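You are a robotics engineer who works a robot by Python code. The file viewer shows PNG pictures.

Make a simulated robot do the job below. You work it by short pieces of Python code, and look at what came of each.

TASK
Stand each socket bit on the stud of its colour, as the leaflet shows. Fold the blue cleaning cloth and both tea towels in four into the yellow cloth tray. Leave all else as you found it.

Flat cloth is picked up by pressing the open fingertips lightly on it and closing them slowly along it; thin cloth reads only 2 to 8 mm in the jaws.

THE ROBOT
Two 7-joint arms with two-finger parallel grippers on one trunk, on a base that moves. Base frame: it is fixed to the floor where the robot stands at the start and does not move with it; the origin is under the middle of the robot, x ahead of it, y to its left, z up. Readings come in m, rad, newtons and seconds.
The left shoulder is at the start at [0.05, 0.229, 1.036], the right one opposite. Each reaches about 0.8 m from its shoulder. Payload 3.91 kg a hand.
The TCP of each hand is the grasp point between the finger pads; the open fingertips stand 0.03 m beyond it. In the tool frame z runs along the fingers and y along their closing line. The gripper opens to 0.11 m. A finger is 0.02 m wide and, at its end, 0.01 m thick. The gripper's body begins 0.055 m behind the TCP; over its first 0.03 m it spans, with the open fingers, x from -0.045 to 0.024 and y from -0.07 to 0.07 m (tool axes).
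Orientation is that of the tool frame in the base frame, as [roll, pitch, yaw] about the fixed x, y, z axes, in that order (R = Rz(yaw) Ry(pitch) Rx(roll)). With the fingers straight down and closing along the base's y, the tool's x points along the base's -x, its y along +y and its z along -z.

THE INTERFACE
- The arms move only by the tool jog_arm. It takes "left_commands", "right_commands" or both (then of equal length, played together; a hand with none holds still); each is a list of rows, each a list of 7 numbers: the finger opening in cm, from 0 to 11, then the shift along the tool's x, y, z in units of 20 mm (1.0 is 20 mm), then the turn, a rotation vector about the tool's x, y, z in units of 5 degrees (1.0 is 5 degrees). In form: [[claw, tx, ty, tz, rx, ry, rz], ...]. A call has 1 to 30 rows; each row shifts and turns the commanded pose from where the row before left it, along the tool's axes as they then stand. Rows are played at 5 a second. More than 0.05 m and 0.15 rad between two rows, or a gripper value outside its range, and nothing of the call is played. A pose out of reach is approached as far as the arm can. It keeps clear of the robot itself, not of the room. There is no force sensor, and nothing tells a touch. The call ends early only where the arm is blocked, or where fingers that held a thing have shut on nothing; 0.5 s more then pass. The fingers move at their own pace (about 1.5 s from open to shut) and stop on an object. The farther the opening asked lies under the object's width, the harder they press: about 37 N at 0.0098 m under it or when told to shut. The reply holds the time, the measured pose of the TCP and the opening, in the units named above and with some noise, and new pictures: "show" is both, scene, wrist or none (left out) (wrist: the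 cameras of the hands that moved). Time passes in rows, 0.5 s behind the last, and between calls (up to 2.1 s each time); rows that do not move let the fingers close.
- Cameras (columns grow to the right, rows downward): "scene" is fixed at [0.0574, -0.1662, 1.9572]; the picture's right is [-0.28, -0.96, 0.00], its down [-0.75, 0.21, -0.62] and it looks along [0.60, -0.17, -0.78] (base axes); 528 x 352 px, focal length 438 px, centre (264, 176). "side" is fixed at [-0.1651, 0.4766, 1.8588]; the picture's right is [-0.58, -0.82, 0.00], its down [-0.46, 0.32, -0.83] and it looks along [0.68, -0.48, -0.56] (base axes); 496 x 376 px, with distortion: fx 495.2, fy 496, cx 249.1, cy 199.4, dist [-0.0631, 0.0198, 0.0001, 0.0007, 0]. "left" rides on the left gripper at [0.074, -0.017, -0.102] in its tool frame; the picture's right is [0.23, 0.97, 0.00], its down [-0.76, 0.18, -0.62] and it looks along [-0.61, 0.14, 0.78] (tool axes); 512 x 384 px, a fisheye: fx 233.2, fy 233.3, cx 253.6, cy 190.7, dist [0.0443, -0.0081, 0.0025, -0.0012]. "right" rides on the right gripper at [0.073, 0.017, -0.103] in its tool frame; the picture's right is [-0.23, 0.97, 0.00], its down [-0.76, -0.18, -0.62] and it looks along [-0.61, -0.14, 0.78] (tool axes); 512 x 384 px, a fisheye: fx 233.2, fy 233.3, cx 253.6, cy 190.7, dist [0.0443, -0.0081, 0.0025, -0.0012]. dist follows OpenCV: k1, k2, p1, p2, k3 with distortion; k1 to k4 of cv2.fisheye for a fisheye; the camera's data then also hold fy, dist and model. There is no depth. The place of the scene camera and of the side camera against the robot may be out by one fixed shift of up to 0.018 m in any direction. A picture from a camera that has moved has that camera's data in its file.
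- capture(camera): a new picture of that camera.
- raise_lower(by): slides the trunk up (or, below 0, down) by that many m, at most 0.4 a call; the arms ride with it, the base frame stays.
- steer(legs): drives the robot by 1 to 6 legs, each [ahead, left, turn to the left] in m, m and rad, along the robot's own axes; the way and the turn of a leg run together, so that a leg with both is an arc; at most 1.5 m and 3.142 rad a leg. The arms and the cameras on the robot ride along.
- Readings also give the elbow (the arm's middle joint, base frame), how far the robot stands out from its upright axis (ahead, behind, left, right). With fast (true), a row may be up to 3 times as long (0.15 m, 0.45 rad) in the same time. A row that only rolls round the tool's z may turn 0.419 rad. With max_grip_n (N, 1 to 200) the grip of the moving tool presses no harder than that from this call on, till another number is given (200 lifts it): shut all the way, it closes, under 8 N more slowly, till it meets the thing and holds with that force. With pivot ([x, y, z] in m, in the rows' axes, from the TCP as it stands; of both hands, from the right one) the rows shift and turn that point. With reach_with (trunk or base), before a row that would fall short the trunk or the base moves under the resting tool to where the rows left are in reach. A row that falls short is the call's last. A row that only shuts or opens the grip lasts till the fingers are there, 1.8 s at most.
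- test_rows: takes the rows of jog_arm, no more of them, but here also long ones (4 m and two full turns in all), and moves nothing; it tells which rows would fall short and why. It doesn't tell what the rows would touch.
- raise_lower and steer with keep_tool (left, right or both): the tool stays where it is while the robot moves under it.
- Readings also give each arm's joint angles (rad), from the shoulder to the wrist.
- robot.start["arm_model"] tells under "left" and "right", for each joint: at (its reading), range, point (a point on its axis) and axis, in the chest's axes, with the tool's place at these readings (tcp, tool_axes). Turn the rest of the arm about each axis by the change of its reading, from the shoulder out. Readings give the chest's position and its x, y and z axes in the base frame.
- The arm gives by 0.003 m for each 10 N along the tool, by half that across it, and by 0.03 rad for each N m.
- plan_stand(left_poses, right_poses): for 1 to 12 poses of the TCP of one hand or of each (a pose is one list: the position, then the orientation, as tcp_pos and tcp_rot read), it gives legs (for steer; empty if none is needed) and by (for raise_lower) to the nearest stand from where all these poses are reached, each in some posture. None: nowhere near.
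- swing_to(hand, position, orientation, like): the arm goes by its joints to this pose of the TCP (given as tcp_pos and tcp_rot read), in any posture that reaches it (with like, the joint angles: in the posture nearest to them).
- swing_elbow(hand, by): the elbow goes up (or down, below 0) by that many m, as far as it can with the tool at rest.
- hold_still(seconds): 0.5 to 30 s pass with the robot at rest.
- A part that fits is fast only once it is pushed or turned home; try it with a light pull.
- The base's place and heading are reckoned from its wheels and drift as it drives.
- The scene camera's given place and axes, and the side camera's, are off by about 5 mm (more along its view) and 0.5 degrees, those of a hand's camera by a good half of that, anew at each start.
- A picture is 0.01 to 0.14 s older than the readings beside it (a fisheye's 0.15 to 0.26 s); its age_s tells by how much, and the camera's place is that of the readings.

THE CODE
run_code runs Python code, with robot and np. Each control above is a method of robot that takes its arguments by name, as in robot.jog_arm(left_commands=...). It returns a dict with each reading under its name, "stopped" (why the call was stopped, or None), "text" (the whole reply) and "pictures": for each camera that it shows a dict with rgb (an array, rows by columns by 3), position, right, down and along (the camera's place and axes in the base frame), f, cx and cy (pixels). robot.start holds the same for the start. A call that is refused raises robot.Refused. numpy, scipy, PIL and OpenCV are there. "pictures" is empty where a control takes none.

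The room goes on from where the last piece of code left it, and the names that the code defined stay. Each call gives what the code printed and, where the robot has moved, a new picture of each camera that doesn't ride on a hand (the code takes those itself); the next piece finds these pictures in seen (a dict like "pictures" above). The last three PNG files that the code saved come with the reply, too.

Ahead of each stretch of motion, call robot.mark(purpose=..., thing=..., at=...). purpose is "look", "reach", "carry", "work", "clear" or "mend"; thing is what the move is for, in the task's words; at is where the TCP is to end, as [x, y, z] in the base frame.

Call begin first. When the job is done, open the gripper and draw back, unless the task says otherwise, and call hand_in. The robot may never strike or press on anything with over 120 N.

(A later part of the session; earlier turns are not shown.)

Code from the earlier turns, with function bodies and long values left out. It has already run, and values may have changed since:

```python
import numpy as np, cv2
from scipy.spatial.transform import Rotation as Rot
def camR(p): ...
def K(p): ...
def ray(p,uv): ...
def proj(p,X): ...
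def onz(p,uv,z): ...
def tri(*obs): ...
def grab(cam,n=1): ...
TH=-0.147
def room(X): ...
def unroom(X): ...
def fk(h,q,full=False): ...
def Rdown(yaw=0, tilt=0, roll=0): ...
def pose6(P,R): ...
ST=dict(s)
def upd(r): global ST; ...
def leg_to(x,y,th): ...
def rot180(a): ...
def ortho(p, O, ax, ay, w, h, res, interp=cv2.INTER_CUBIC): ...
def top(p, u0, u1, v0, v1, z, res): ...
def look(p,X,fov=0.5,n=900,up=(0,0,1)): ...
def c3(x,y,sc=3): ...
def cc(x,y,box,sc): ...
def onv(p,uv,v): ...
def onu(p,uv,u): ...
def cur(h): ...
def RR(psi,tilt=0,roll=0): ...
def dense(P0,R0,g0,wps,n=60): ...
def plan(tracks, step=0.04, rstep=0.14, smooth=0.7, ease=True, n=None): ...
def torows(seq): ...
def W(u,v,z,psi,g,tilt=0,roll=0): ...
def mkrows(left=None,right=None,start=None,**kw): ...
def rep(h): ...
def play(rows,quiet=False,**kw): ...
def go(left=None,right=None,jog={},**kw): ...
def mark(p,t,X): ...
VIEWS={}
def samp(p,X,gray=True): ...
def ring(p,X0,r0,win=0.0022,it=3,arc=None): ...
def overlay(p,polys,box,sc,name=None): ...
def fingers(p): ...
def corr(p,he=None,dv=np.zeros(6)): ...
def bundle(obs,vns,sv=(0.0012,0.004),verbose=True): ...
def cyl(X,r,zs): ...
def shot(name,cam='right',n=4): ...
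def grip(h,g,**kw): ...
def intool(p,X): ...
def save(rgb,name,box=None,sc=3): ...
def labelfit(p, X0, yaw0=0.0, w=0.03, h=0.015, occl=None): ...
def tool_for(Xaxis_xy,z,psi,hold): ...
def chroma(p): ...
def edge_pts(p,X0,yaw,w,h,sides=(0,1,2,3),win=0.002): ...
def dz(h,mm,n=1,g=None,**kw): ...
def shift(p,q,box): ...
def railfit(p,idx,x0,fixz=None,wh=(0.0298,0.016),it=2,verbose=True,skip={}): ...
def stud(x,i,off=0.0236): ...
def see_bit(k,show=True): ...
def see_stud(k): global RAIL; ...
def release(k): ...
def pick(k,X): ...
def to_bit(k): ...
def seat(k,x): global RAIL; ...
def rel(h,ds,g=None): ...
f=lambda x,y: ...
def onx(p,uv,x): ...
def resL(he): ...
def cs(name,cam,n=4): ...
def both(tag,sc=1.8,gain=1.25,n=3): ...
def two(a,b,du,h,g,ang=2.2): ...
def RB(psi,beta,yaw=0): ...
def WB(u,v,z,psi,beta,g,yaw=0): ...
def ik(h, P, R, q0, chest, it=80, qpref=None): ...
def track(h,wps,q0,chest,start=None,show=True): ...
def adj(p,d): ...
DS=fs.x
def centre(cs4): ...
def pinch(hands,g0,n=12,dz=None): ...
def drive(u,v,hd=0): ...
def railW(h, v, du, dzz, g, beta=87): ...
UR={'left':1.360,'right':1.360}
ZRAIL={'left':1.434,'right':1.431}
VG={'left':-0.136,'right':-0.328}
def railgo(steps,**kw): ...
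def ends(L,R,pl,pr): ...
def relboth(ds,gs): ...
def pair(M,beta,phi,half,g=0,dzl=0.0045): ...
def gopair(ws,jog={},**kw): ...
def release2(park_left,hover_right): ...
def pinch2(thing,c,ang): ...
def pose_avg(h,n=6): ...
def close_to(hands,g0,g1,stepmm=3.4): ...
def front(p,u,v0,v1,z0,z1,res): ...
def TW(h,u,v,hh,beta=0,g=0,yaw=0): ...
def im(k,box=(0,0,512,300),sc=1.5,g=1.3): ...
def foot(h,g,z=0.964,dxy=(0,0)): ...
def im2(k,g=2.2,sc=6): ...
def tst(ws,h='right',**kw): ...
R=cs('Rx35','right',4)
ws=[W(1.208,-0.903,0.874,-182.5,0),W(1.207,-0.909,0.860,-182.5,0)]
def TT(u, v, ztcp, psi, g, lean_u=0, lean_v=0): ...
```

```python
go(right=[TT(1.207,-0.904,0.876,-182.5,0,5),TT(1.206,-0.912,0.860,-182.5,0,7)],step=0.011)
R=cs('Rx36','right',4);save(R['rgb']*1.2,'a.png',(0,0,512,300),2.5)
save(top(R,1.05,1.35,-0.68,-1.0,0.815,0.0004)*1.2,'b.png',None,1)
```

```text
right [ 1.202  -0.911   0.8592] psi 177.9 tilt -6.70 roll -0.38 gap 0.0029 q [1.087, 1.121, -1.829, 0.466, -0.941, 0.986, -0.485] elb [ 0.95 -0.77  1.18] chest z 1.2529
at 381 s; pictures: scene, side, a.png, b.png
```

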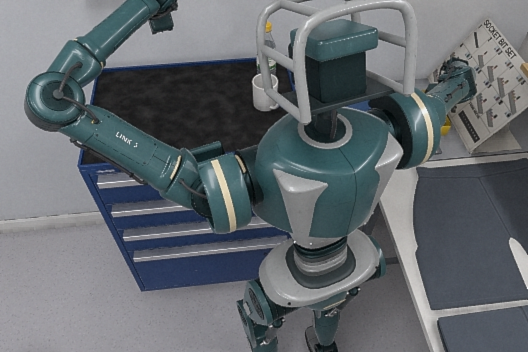

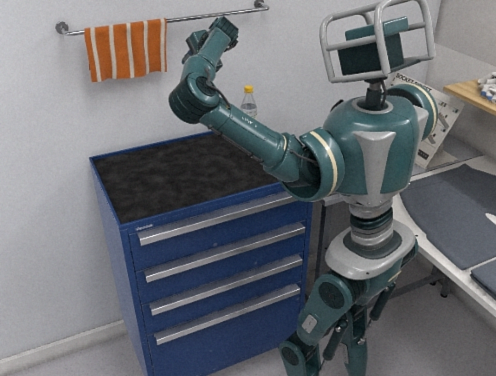

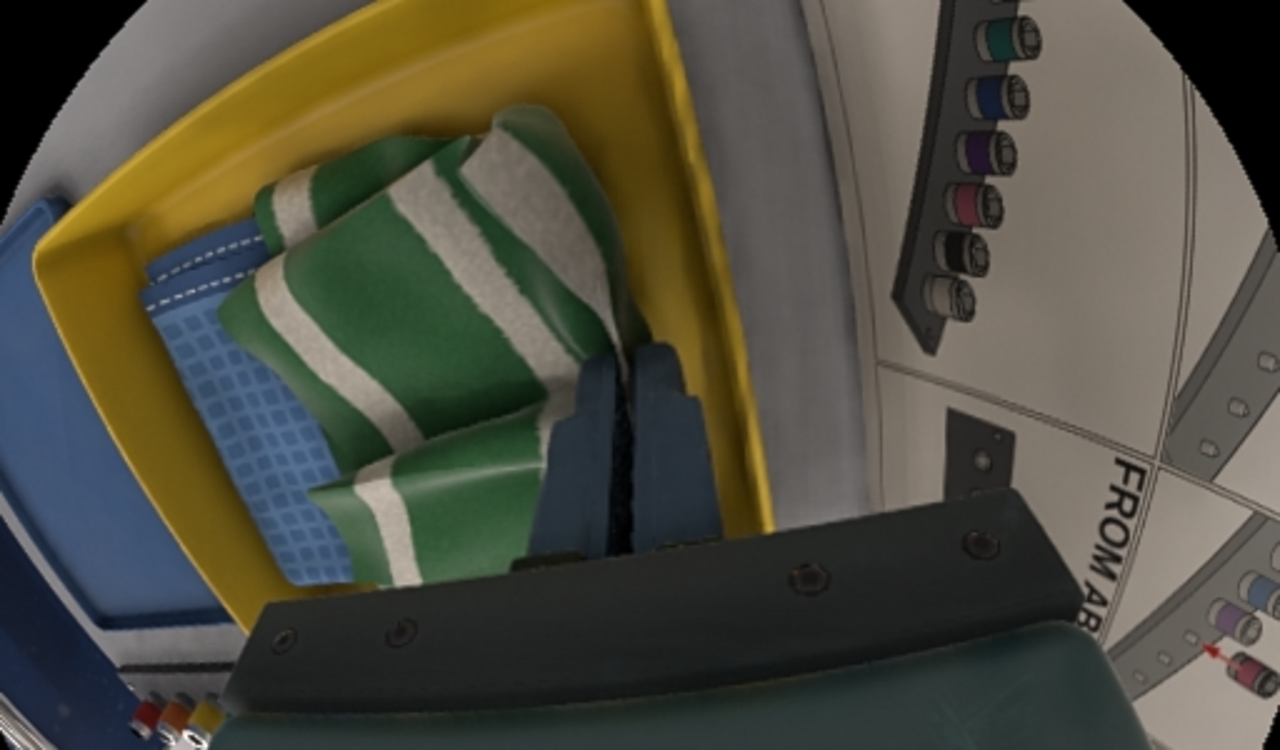

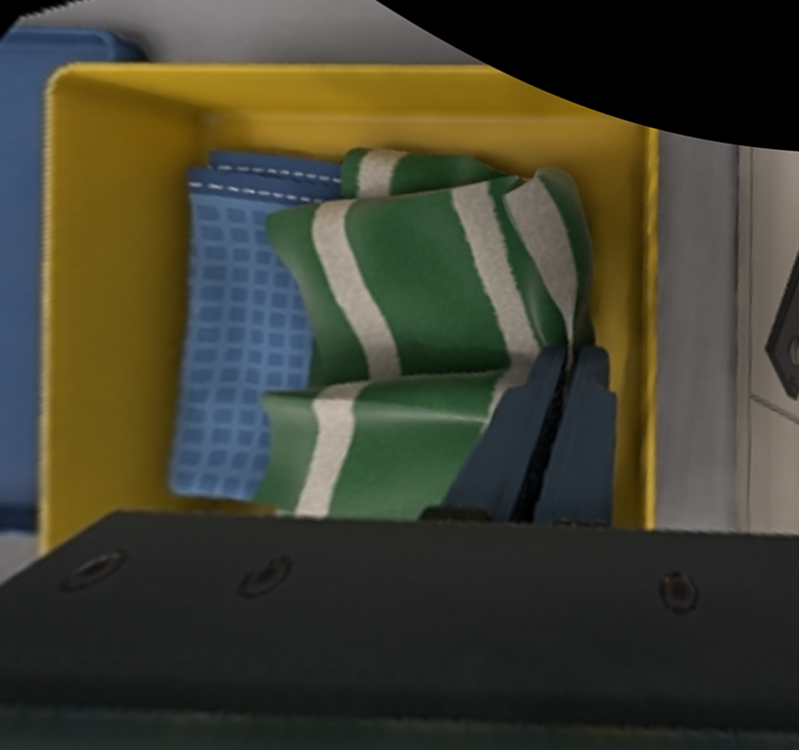

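```python
mark('clear','green tea towel',[1.2,-0.85,0.93])
go(right=[TT(1.206,-0.911,0.860,-182.5,0.014,7),TT(1.206,-0.911,0.863,-182.5,0.021,7),TT(1.206,-0.916,0.880,-182.5,0.022,7),TT(1.205,-0.916,0.905,-182,0.024,6)],step=0.009,smooth=0.3)
R=cs('Rx37','right',4);save(R['rgb']*1.2,'a.png',(0,0,512,300),2.5)
save(top(R,1.05,1.35,-0.68,-1.0,0.815,0.0004)*1.2,'b.png',None,1)
```

```text
right [ 1.2008 -0.9161  0.9054] psi 177.8 tilt -6.42 roll -0.44 gap 0.024 q [1.251, 1.241, -1.859, 0.639, -1.082, 1.044, -0.389] elb [ 0.93 -0.79  1.21] chest z 1.2528
at 383 s; pictures: scene, side, a.png, b.png
```

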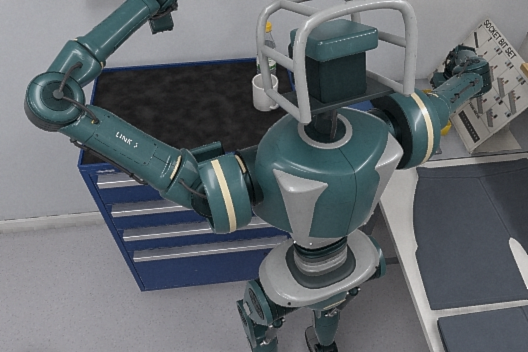

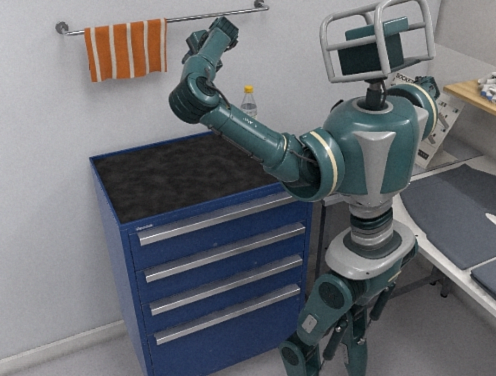

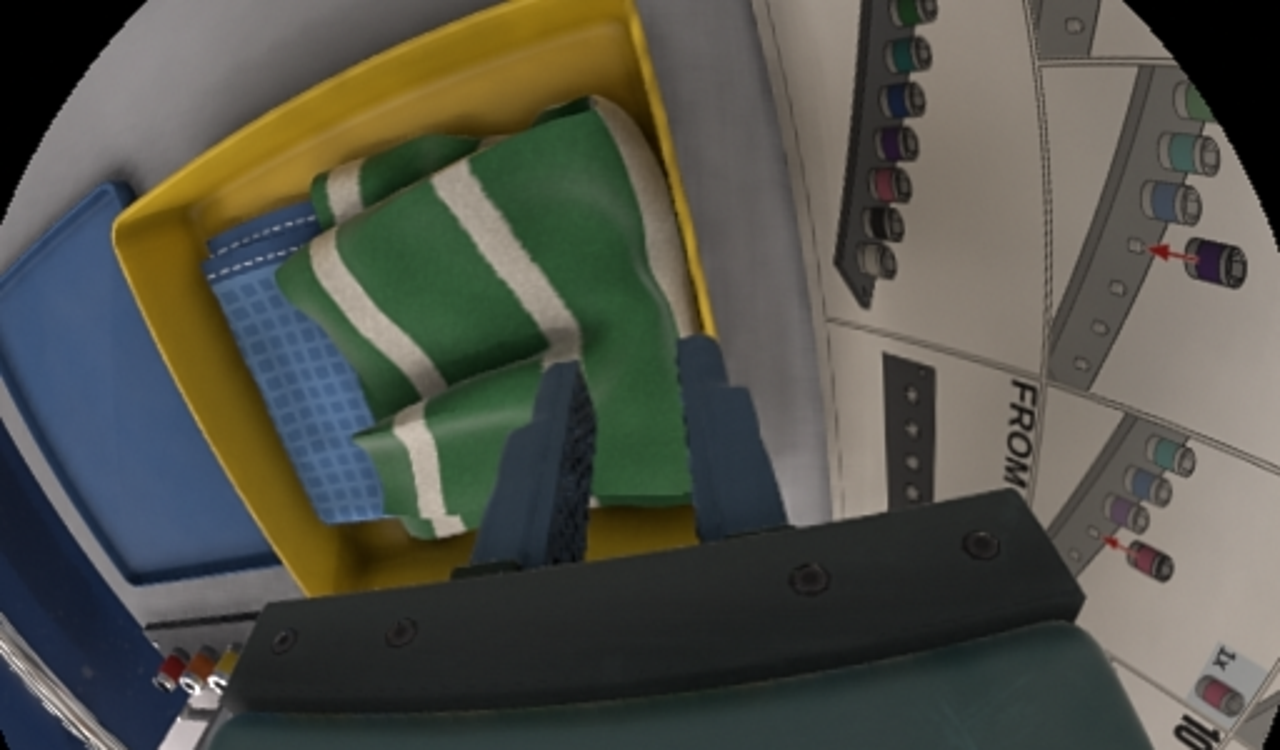

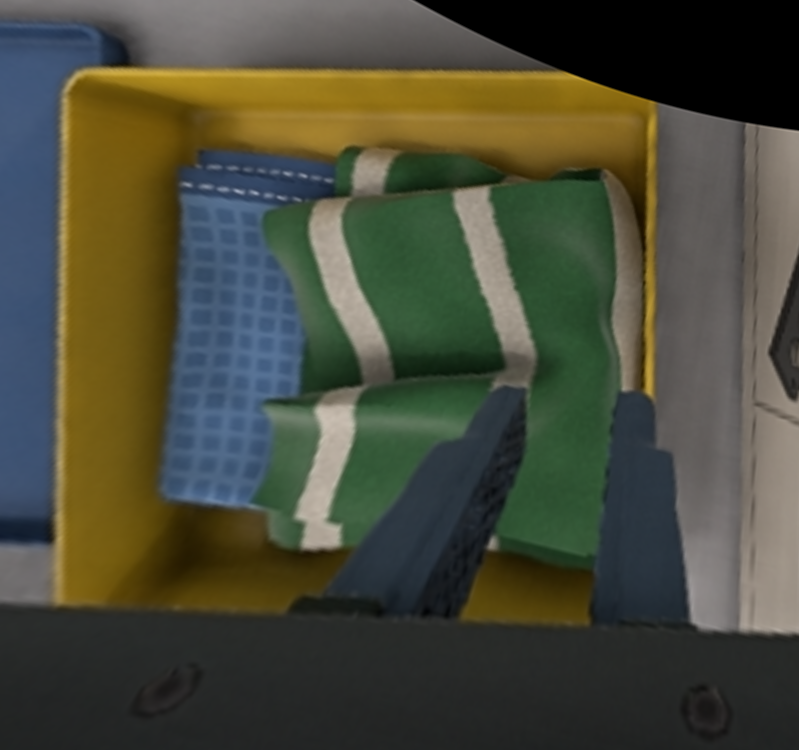

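```python
mark('work','green tea towel',[1.2,-0.822,0.845])
ws=[W(1.2,-0.87,0.91,-225,0.038),W(1.2,-0.824,0.895,-270,0.048)]
print(tst(ws));go(right=ws)
R=cs('Rx38','right',4);save(R['rgb']*1.2,'a.png',(0,0,512,300),2.5)
q=dict(R);q['rgb']=R['rgb']*1.25
overlay(q,foot('right',0.048,0.815),(130,20,400,250),4,'b.png');None
```

```text
(13, 13, 'every row is in reach')
right [ 1.1993 -0.8227  0.8949] psi 89.7 tilt -0.29 roll 0.09 gap 0.0475 q [1.422, 1.234, -2.032, 0.981, -1.257, 1.052, 1.531] elb [ 0.94 -0.79  1.23] chest z 1.2544
at 386 s; pictures: scene, side, a.png, b.png
```

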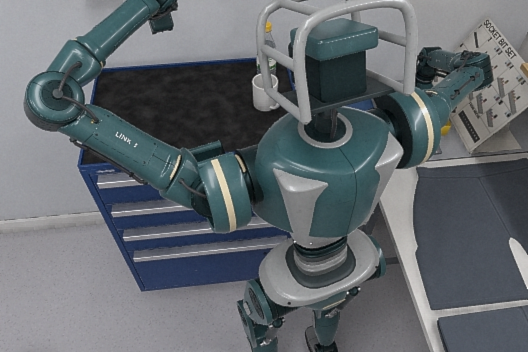

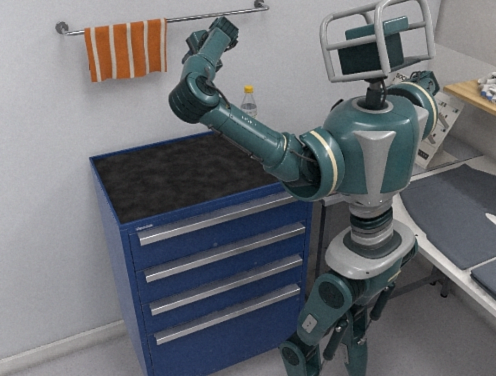

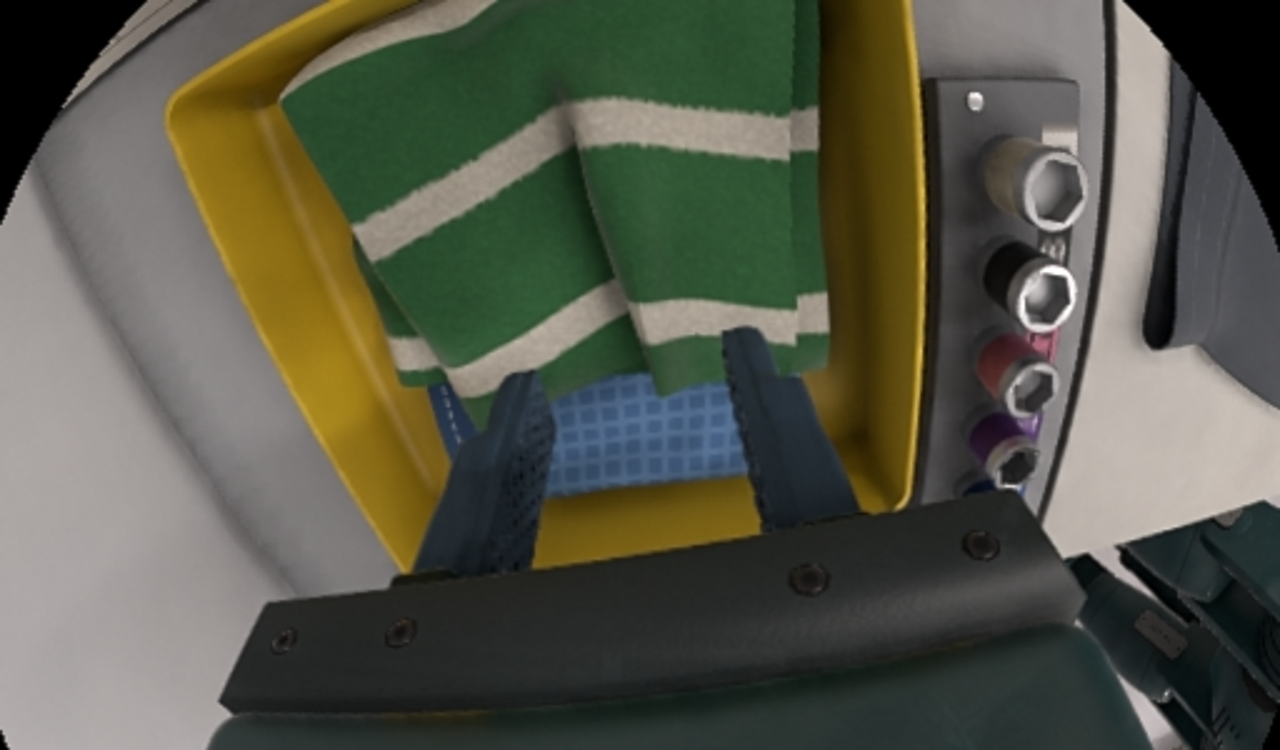

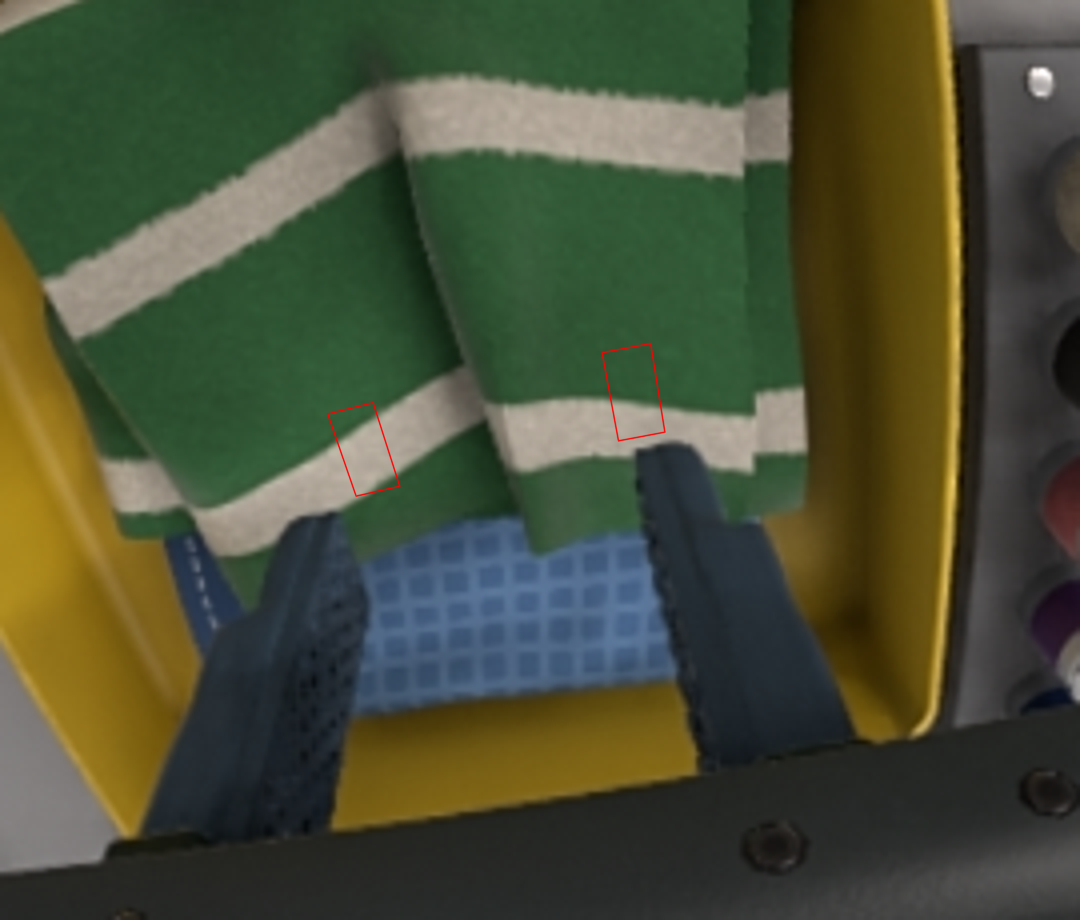

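```python
go(right=[W(1.198,-0.826,0.855,-271,0.053),W(1.198,-0.826,0.8345,-271,0.053)],step=0.014)
print(pose_avg('right',2))
R=cs('Rx39','right',3);save(R['rgb']*1.2,'a.png',(0,0,512,300),2.5)
```

```text
right [ 1.1974 -0.8255  0.8411] psi 89.1 tilt -0.00 roll 0.09 gap 0.0533 q [1.223, 1.121, -1.993, 0.792, -1.112, 0.96, 1.422] elb [ 0.96 -0.77  1.2 ] chest z 1.2548
(array([ 1.1983, -0.8259,  0.841 ]), array([ 0.1044,  0.0287, 89.1935]), array([0., 0., 0.]))
at 387 s; pictures: scene, side, a.png
```

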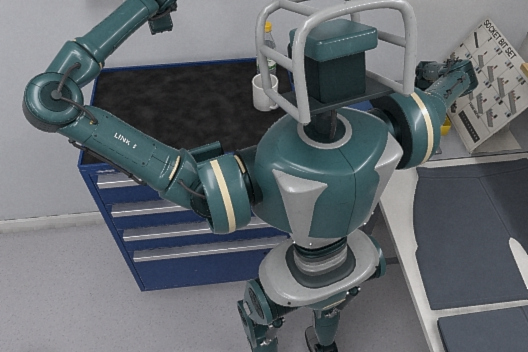

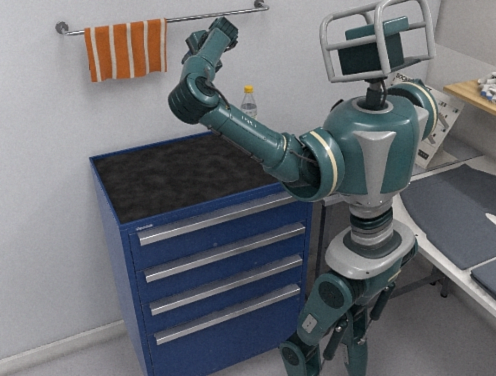

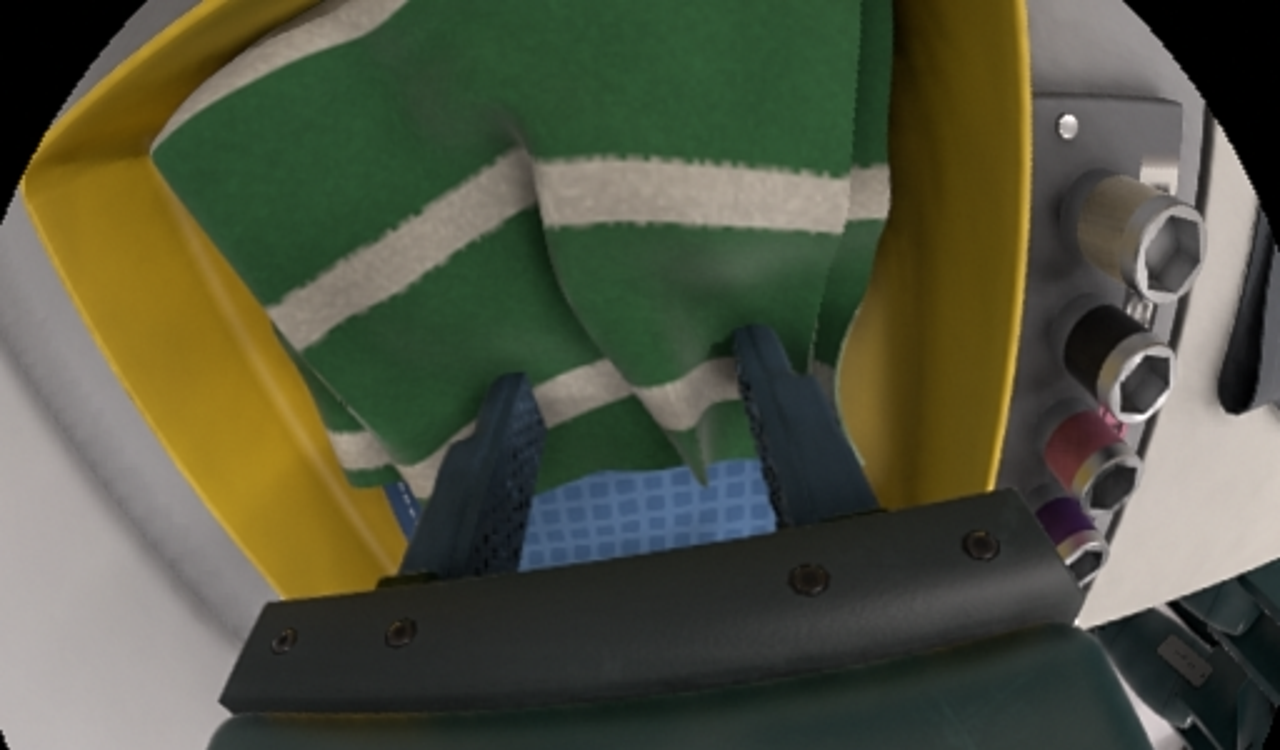

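```python
rr=rel('right',[(0,0,2.5),(2,0,0),(2,0,0),(2,0,0)],0.053)
for i,g in enumerate([5.3,5.7,6.1,6.5]): rr['right_commands'][i][0]=g
play(rr)
R=cs('Rx40','right',3);save(R['rgb']*1.2,'a.png',(0,0,512,300),2.5)
```

```text
right [ 1.203  -0.8256  0.8413] psi 89.0 tilt 0.17 roll 0.38 gap 0.0648 q [1.216, 1.098, -1.984, 0.749, -1.096, 0.979, 1.405] elb [ 0.96 -0.76  1.19] chest z 1.2546
at 389 s; pictures: scene, side, a.png
```

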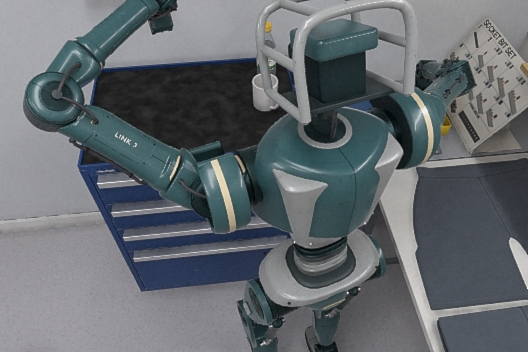

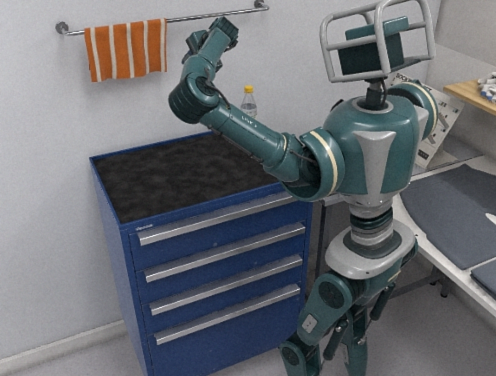

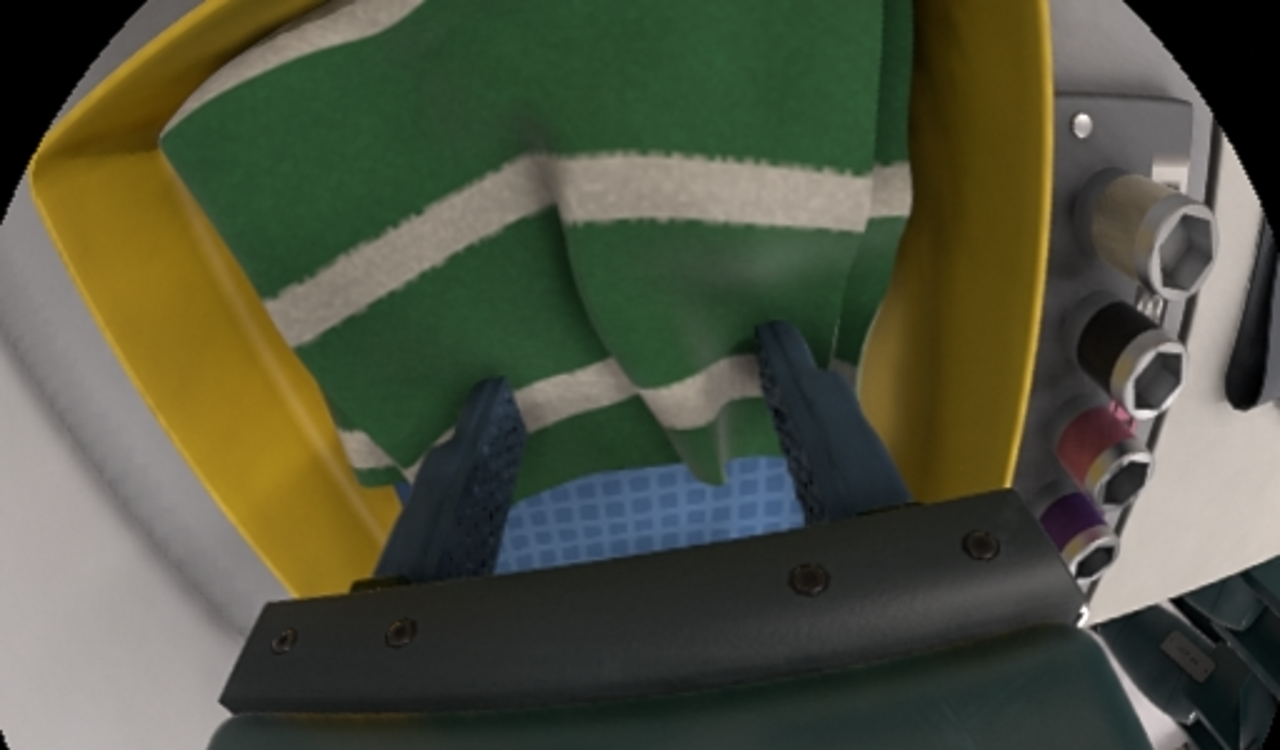

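```python
rr=rel('right',[(2,0,0)]*5,0.065)
for i,g in enumerate([6.9,7.3,7.7,8.1,8.5]): rr['right_commands'][i][0]=g
play(rr)
R=cs('Rx41','right',3);save(R['rgb']*1.2,'a.png',(0,0,512,300),2.5)
```

```text
right [ 1.2136 -0.8254  0.8415] psi 89.0 tilt -0.00 roll 0.09 gap 0.0847 q [1.201, 1.051, -1.969, 0.665, -1.072, 1.0, 1.368] elb [ 0.97 -0.75  1.19] chest z 1.2546
at 390 s; pictures: scene, side, a.png
```

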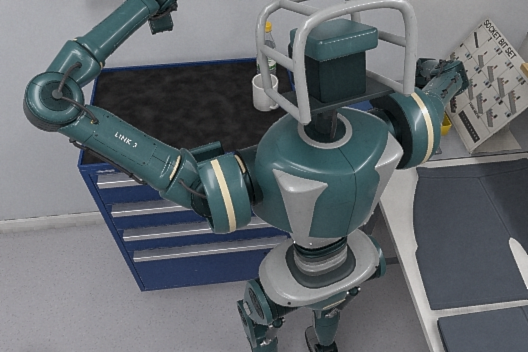

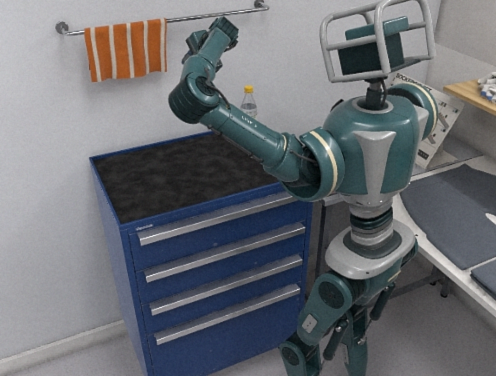

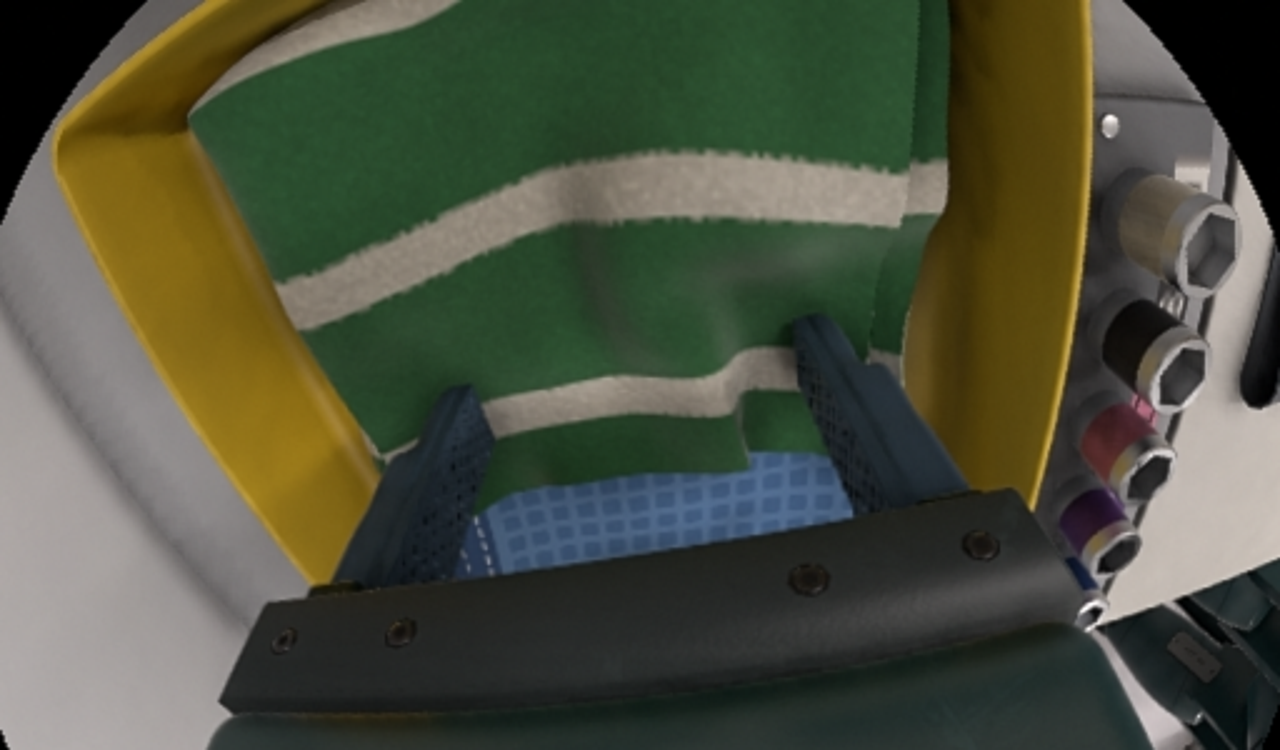

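```python
mark('clear','green tea towel',[1.2,-0.80,0.98])
r0=rel('right',[(0,0,0),(0,0,6),(0,0,12)],0.089)
st=W(1.2136,-0.8254,0.855,-271,0.089)
r1=mkrows(right=[W(1.21,-0.82,0.91,-271,0.075),W(1.2,-0.79,0.985,-271,0.06)],start={'right':st})
play({'right_commands':r0['right_commands']+r1['right_commands']})
R=cs('Rx42','right',4);save(R['rgb']*1.2,'a.png',(0,0,512,300),2.5)
save(top(R,1.05,1.35,-0.68,-1.0,0.815,0.0004)*1.2,'b.png',None,1)
```

```text
right [ 1.2006 -0.7913  0.9851] psi 89.0 tilt 0.17 roll 0.09 gap 0.06 q [1.721, 1.346, -2.037, 1.223, -1.421, 1.285, 1.714] elb [ 0.91 -0.81  1.26] chest z 1.2536
at 392 s; pictures: scene, side, a.png, b.png
```

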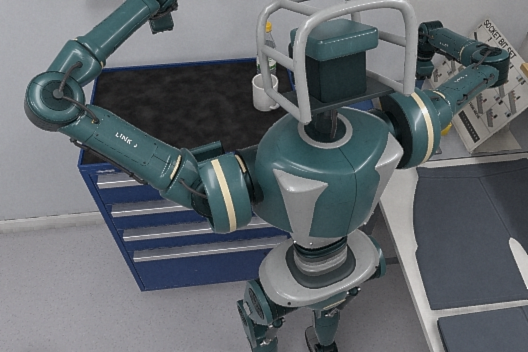

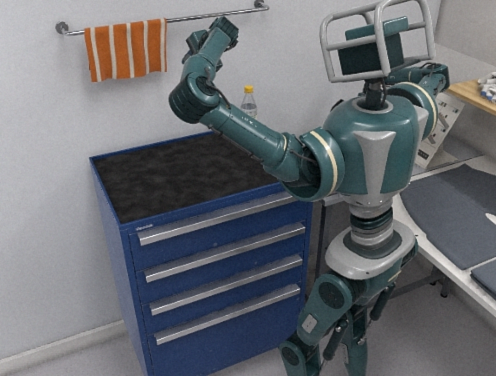

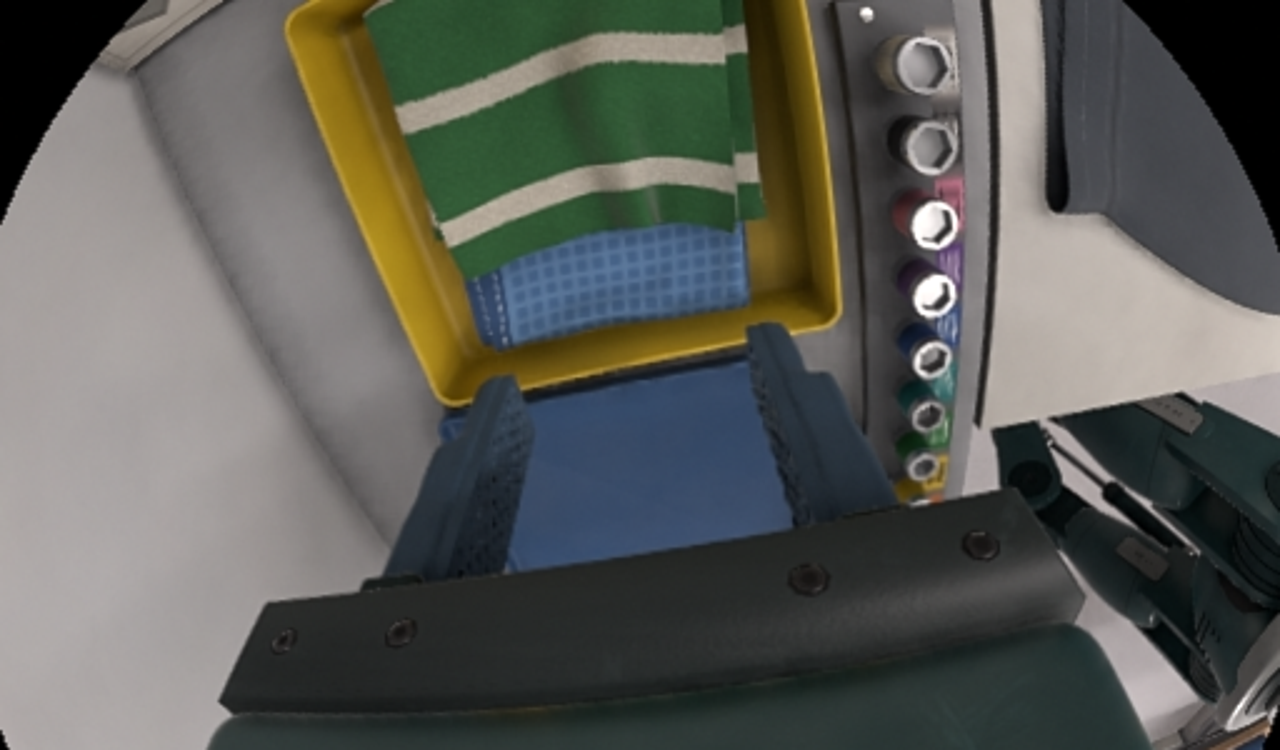

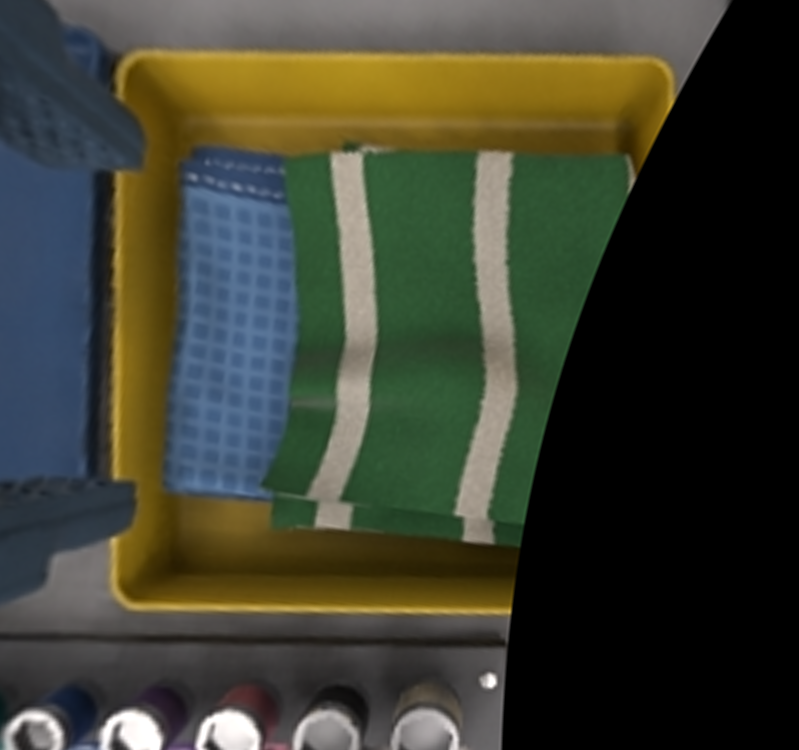

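```python
print(UR,ZRAIL,VG)
S=grab('scene',8);D=grab('side',8);Da=adj(D,DS)
a=front(Da,1.352,0.30,-0.10,1.2,1.5,0.0005);b=front(S,1.352,0.30,-0.10,1.2,1.5,0.0005)
save(np.hstack([a,b])*1.1,'c.png',None,1)
save(np.vstack([np.hstack([im('L%d'%i,sc=1.4,g=1.0),im('R%d'%i,sc=1.4,g=1.0)]) for i in (17,18,19,20)]),'a.png',None,1)
for k in ('L17','R17','L18','R18','L19','R19','L20','R20'):
    P,Rm=VIEWS[k]['tcp'];print(k,room(P).round(4),'tip',room(P+0.031*Rm[:,2]).round(4),'z',room(Rm[:,2]).round(3),VIEWS[k]['gap'])
```

```text
{'left': 1.36, 'right': 1.36} {'left': 1.434, 'right': 1.431} {'left': -0.136, 'right': -0.328}
L17 [ 1.2607 -0.1511  1.4327] tip [ 1.2916 -0.151   1.4306] z [ 0.998  0.005 -0.069] 0.0374
R17 [ 1.2613 -0.3356  1.4331] tip [ 1.2922 -0.3356  1.4309] z [ 0.998  0.002 -0.07 ] 0.0348
L18 [ 1.3341 -0.1365  1.4351] tip [ 1.365  -0.1365  1.4338] z [ 0.999  0.001 -0.041] 0.0192
R18 [ 1.3336 -0.3286  1.4302] tip [ 1.3645 -0.3286  1.4289] z [ 0.999  0.002 -0.041] 0.019
L19 [ 1.3453 -0.136   1.4301] tip [ 1.3762 -0.136   1.4286] z [ 0.999  0.    -0.047] 0.0286
R19 [ 1.3442 -0.3283  1.4256] tip [ 1.3751 -0.3283  1.4241] z [ 0.999  0.002 -0.048] 0.0283
L20 [ 1.3107 -0.1361  1.4362] tip [ 1.3416 -0.1361  1.4346] z [ 0.999 -0.002 -0.051] 0.0024
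R20 [ 1.3096 -0.3281  1.4321] tip [ 1.3405 -0.3282  1.4304] z [ 0.998 -0.004 -0.056] 0.0024
at 392 s; pictures: c.png, a.png
```

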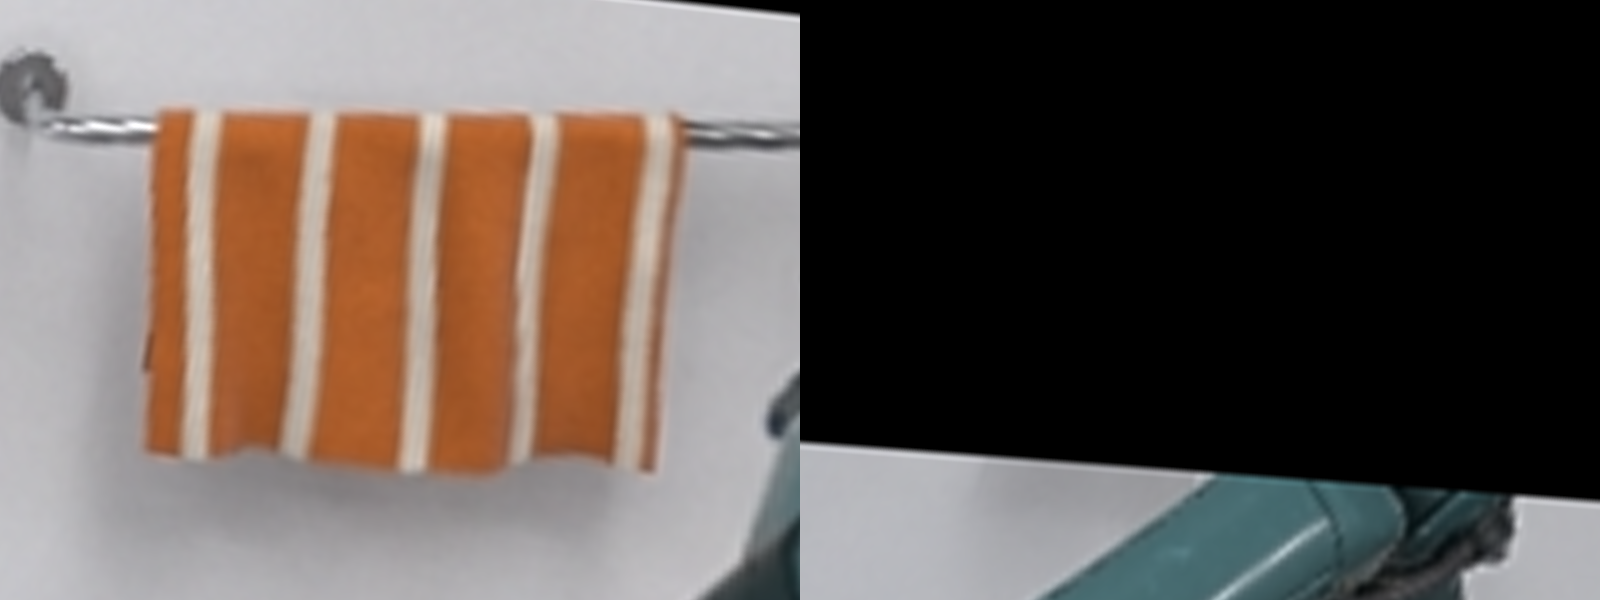

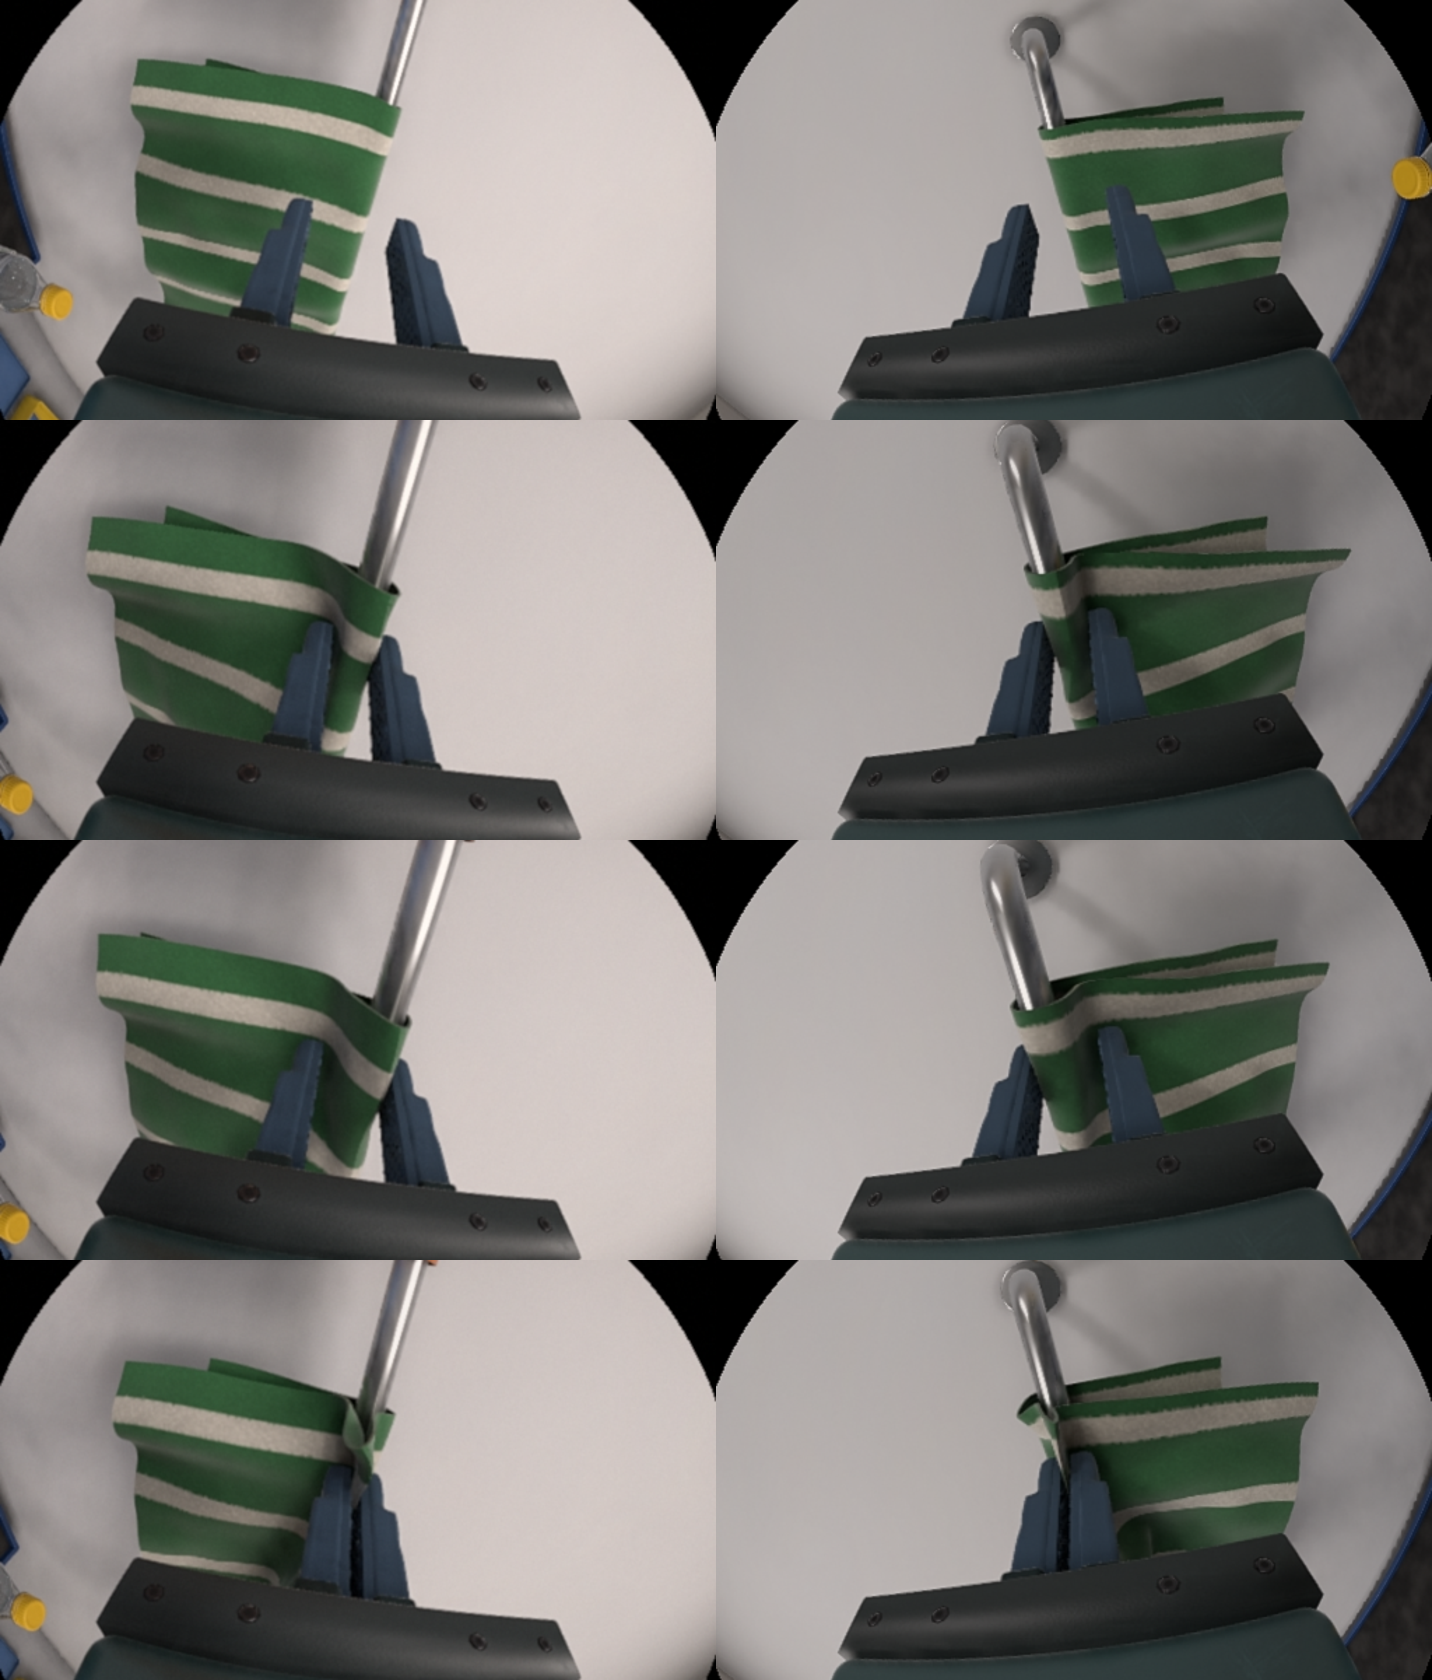

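```python
x,y,t=ST['robot x, y, heading'];B=room([x,y,0]);hd=np.degrees(t-TH);print(B,hd)
M=[B[0]+0.60*np.cos(np.radians(hd)),B[1]+0.60*np.sin(np.radians(hd)),1.43]
pl,pr=pair(M,86,hd,0.096,0.042,0.003)
PL=room(cur('left')[0])
wl=[WB(PL[0]+0.02,PL[1]-0.01,1.39,270,55,0.04,hd),WB(1.14,-0.05,1.42,270,72,0.042,hd),pl]
wr=[WB(1.165,-0.64,1.17,-270,15,0.05,4),WB(1.19,-0.40,1.37,-270,58,0.044,12),pr]
rows=mkrows(left=wl,right=wr,step=0.045);print(len(rows['left_commands']));tx=robot.test_rows(**rows)['text'];print(tx)
if tx.startswith('every'):
    mark('reach','orange tea towel',[1.238,0.09,1.43]);play(rows)
```

```text
[ 0.6337 -0.3409  0.    ] 16.100114043176134
17
every row is in reach
left [ 1.1836 -0.0824  1.4335] psi -73.7 tilt 0.11 roll 86.03 gap 0.0398 q [2.159, 0.52, -1.689, 1.719, -2.499, 1.211, 3.007] elb [0.81 0.09 1.41] chest z 1.2533
right [ 1.2354 -0.2657  1.4307] psi 106.2 tilt -0.23 roll -85.98 gap 0.041 q [2.112, 0.524, -1.637, 1.726, -2.524, 1.229, 2.976] elb [ 1.01 -0.61  1.4 ] chest z 1.2533
at 396 s; pictures: scene, side
```

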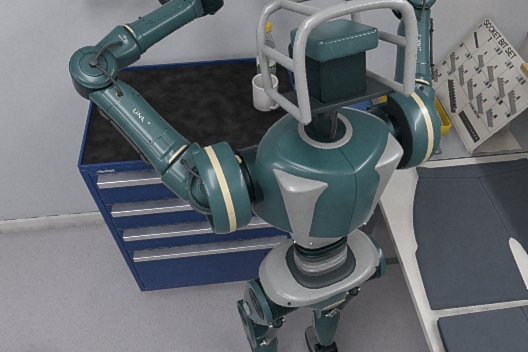

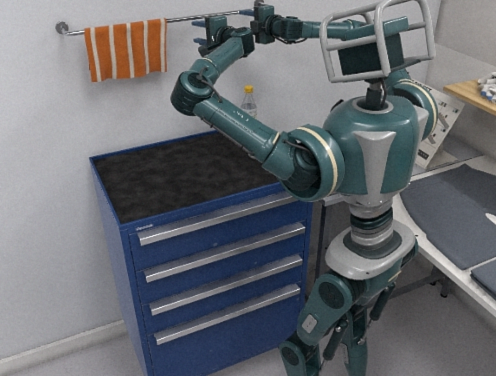

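```python
mark('reach','orange tea towel',[1.238,0.085,1.43])
drive(0.638,0.082,0)
```

```text
base [0.6355 0.0787] 0.0 chest [0.6386 0.0786 1.2534]
left [1.2363 0.1772 1.4332] psi -89.6 tilt 0.11 roll 85.98 gap 0.0398 q [2.159, 0.522, -1.691, 1.719, -2.498, 1.21, 3.007] elb [0.92 0.45 1.41] chest z 1.2534
right [ 1.236  -0.0139  1.4304] psi 90.4 tilt -0.23 roll -85.92 gap 0.041 q [2.112, 0.525, -1.637, 1.728, -2.522, 1.229, 2.976] elb [ 0.93 -0.29  1.4 ] chest z 1.2534
at 401 s; pictures: scene, side
```

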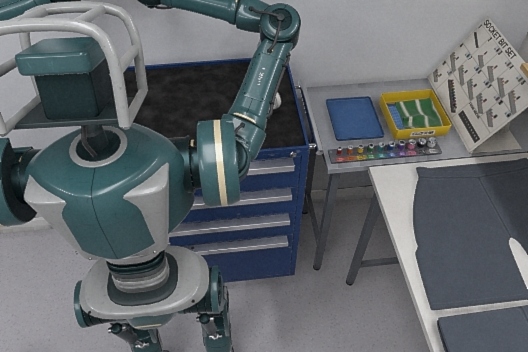

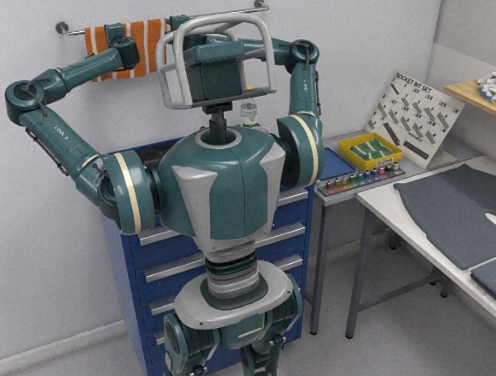

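```python
L,R=both('o1',gain=1.0)
```

```text
at 401 s; pictures: a.png, b.png
```

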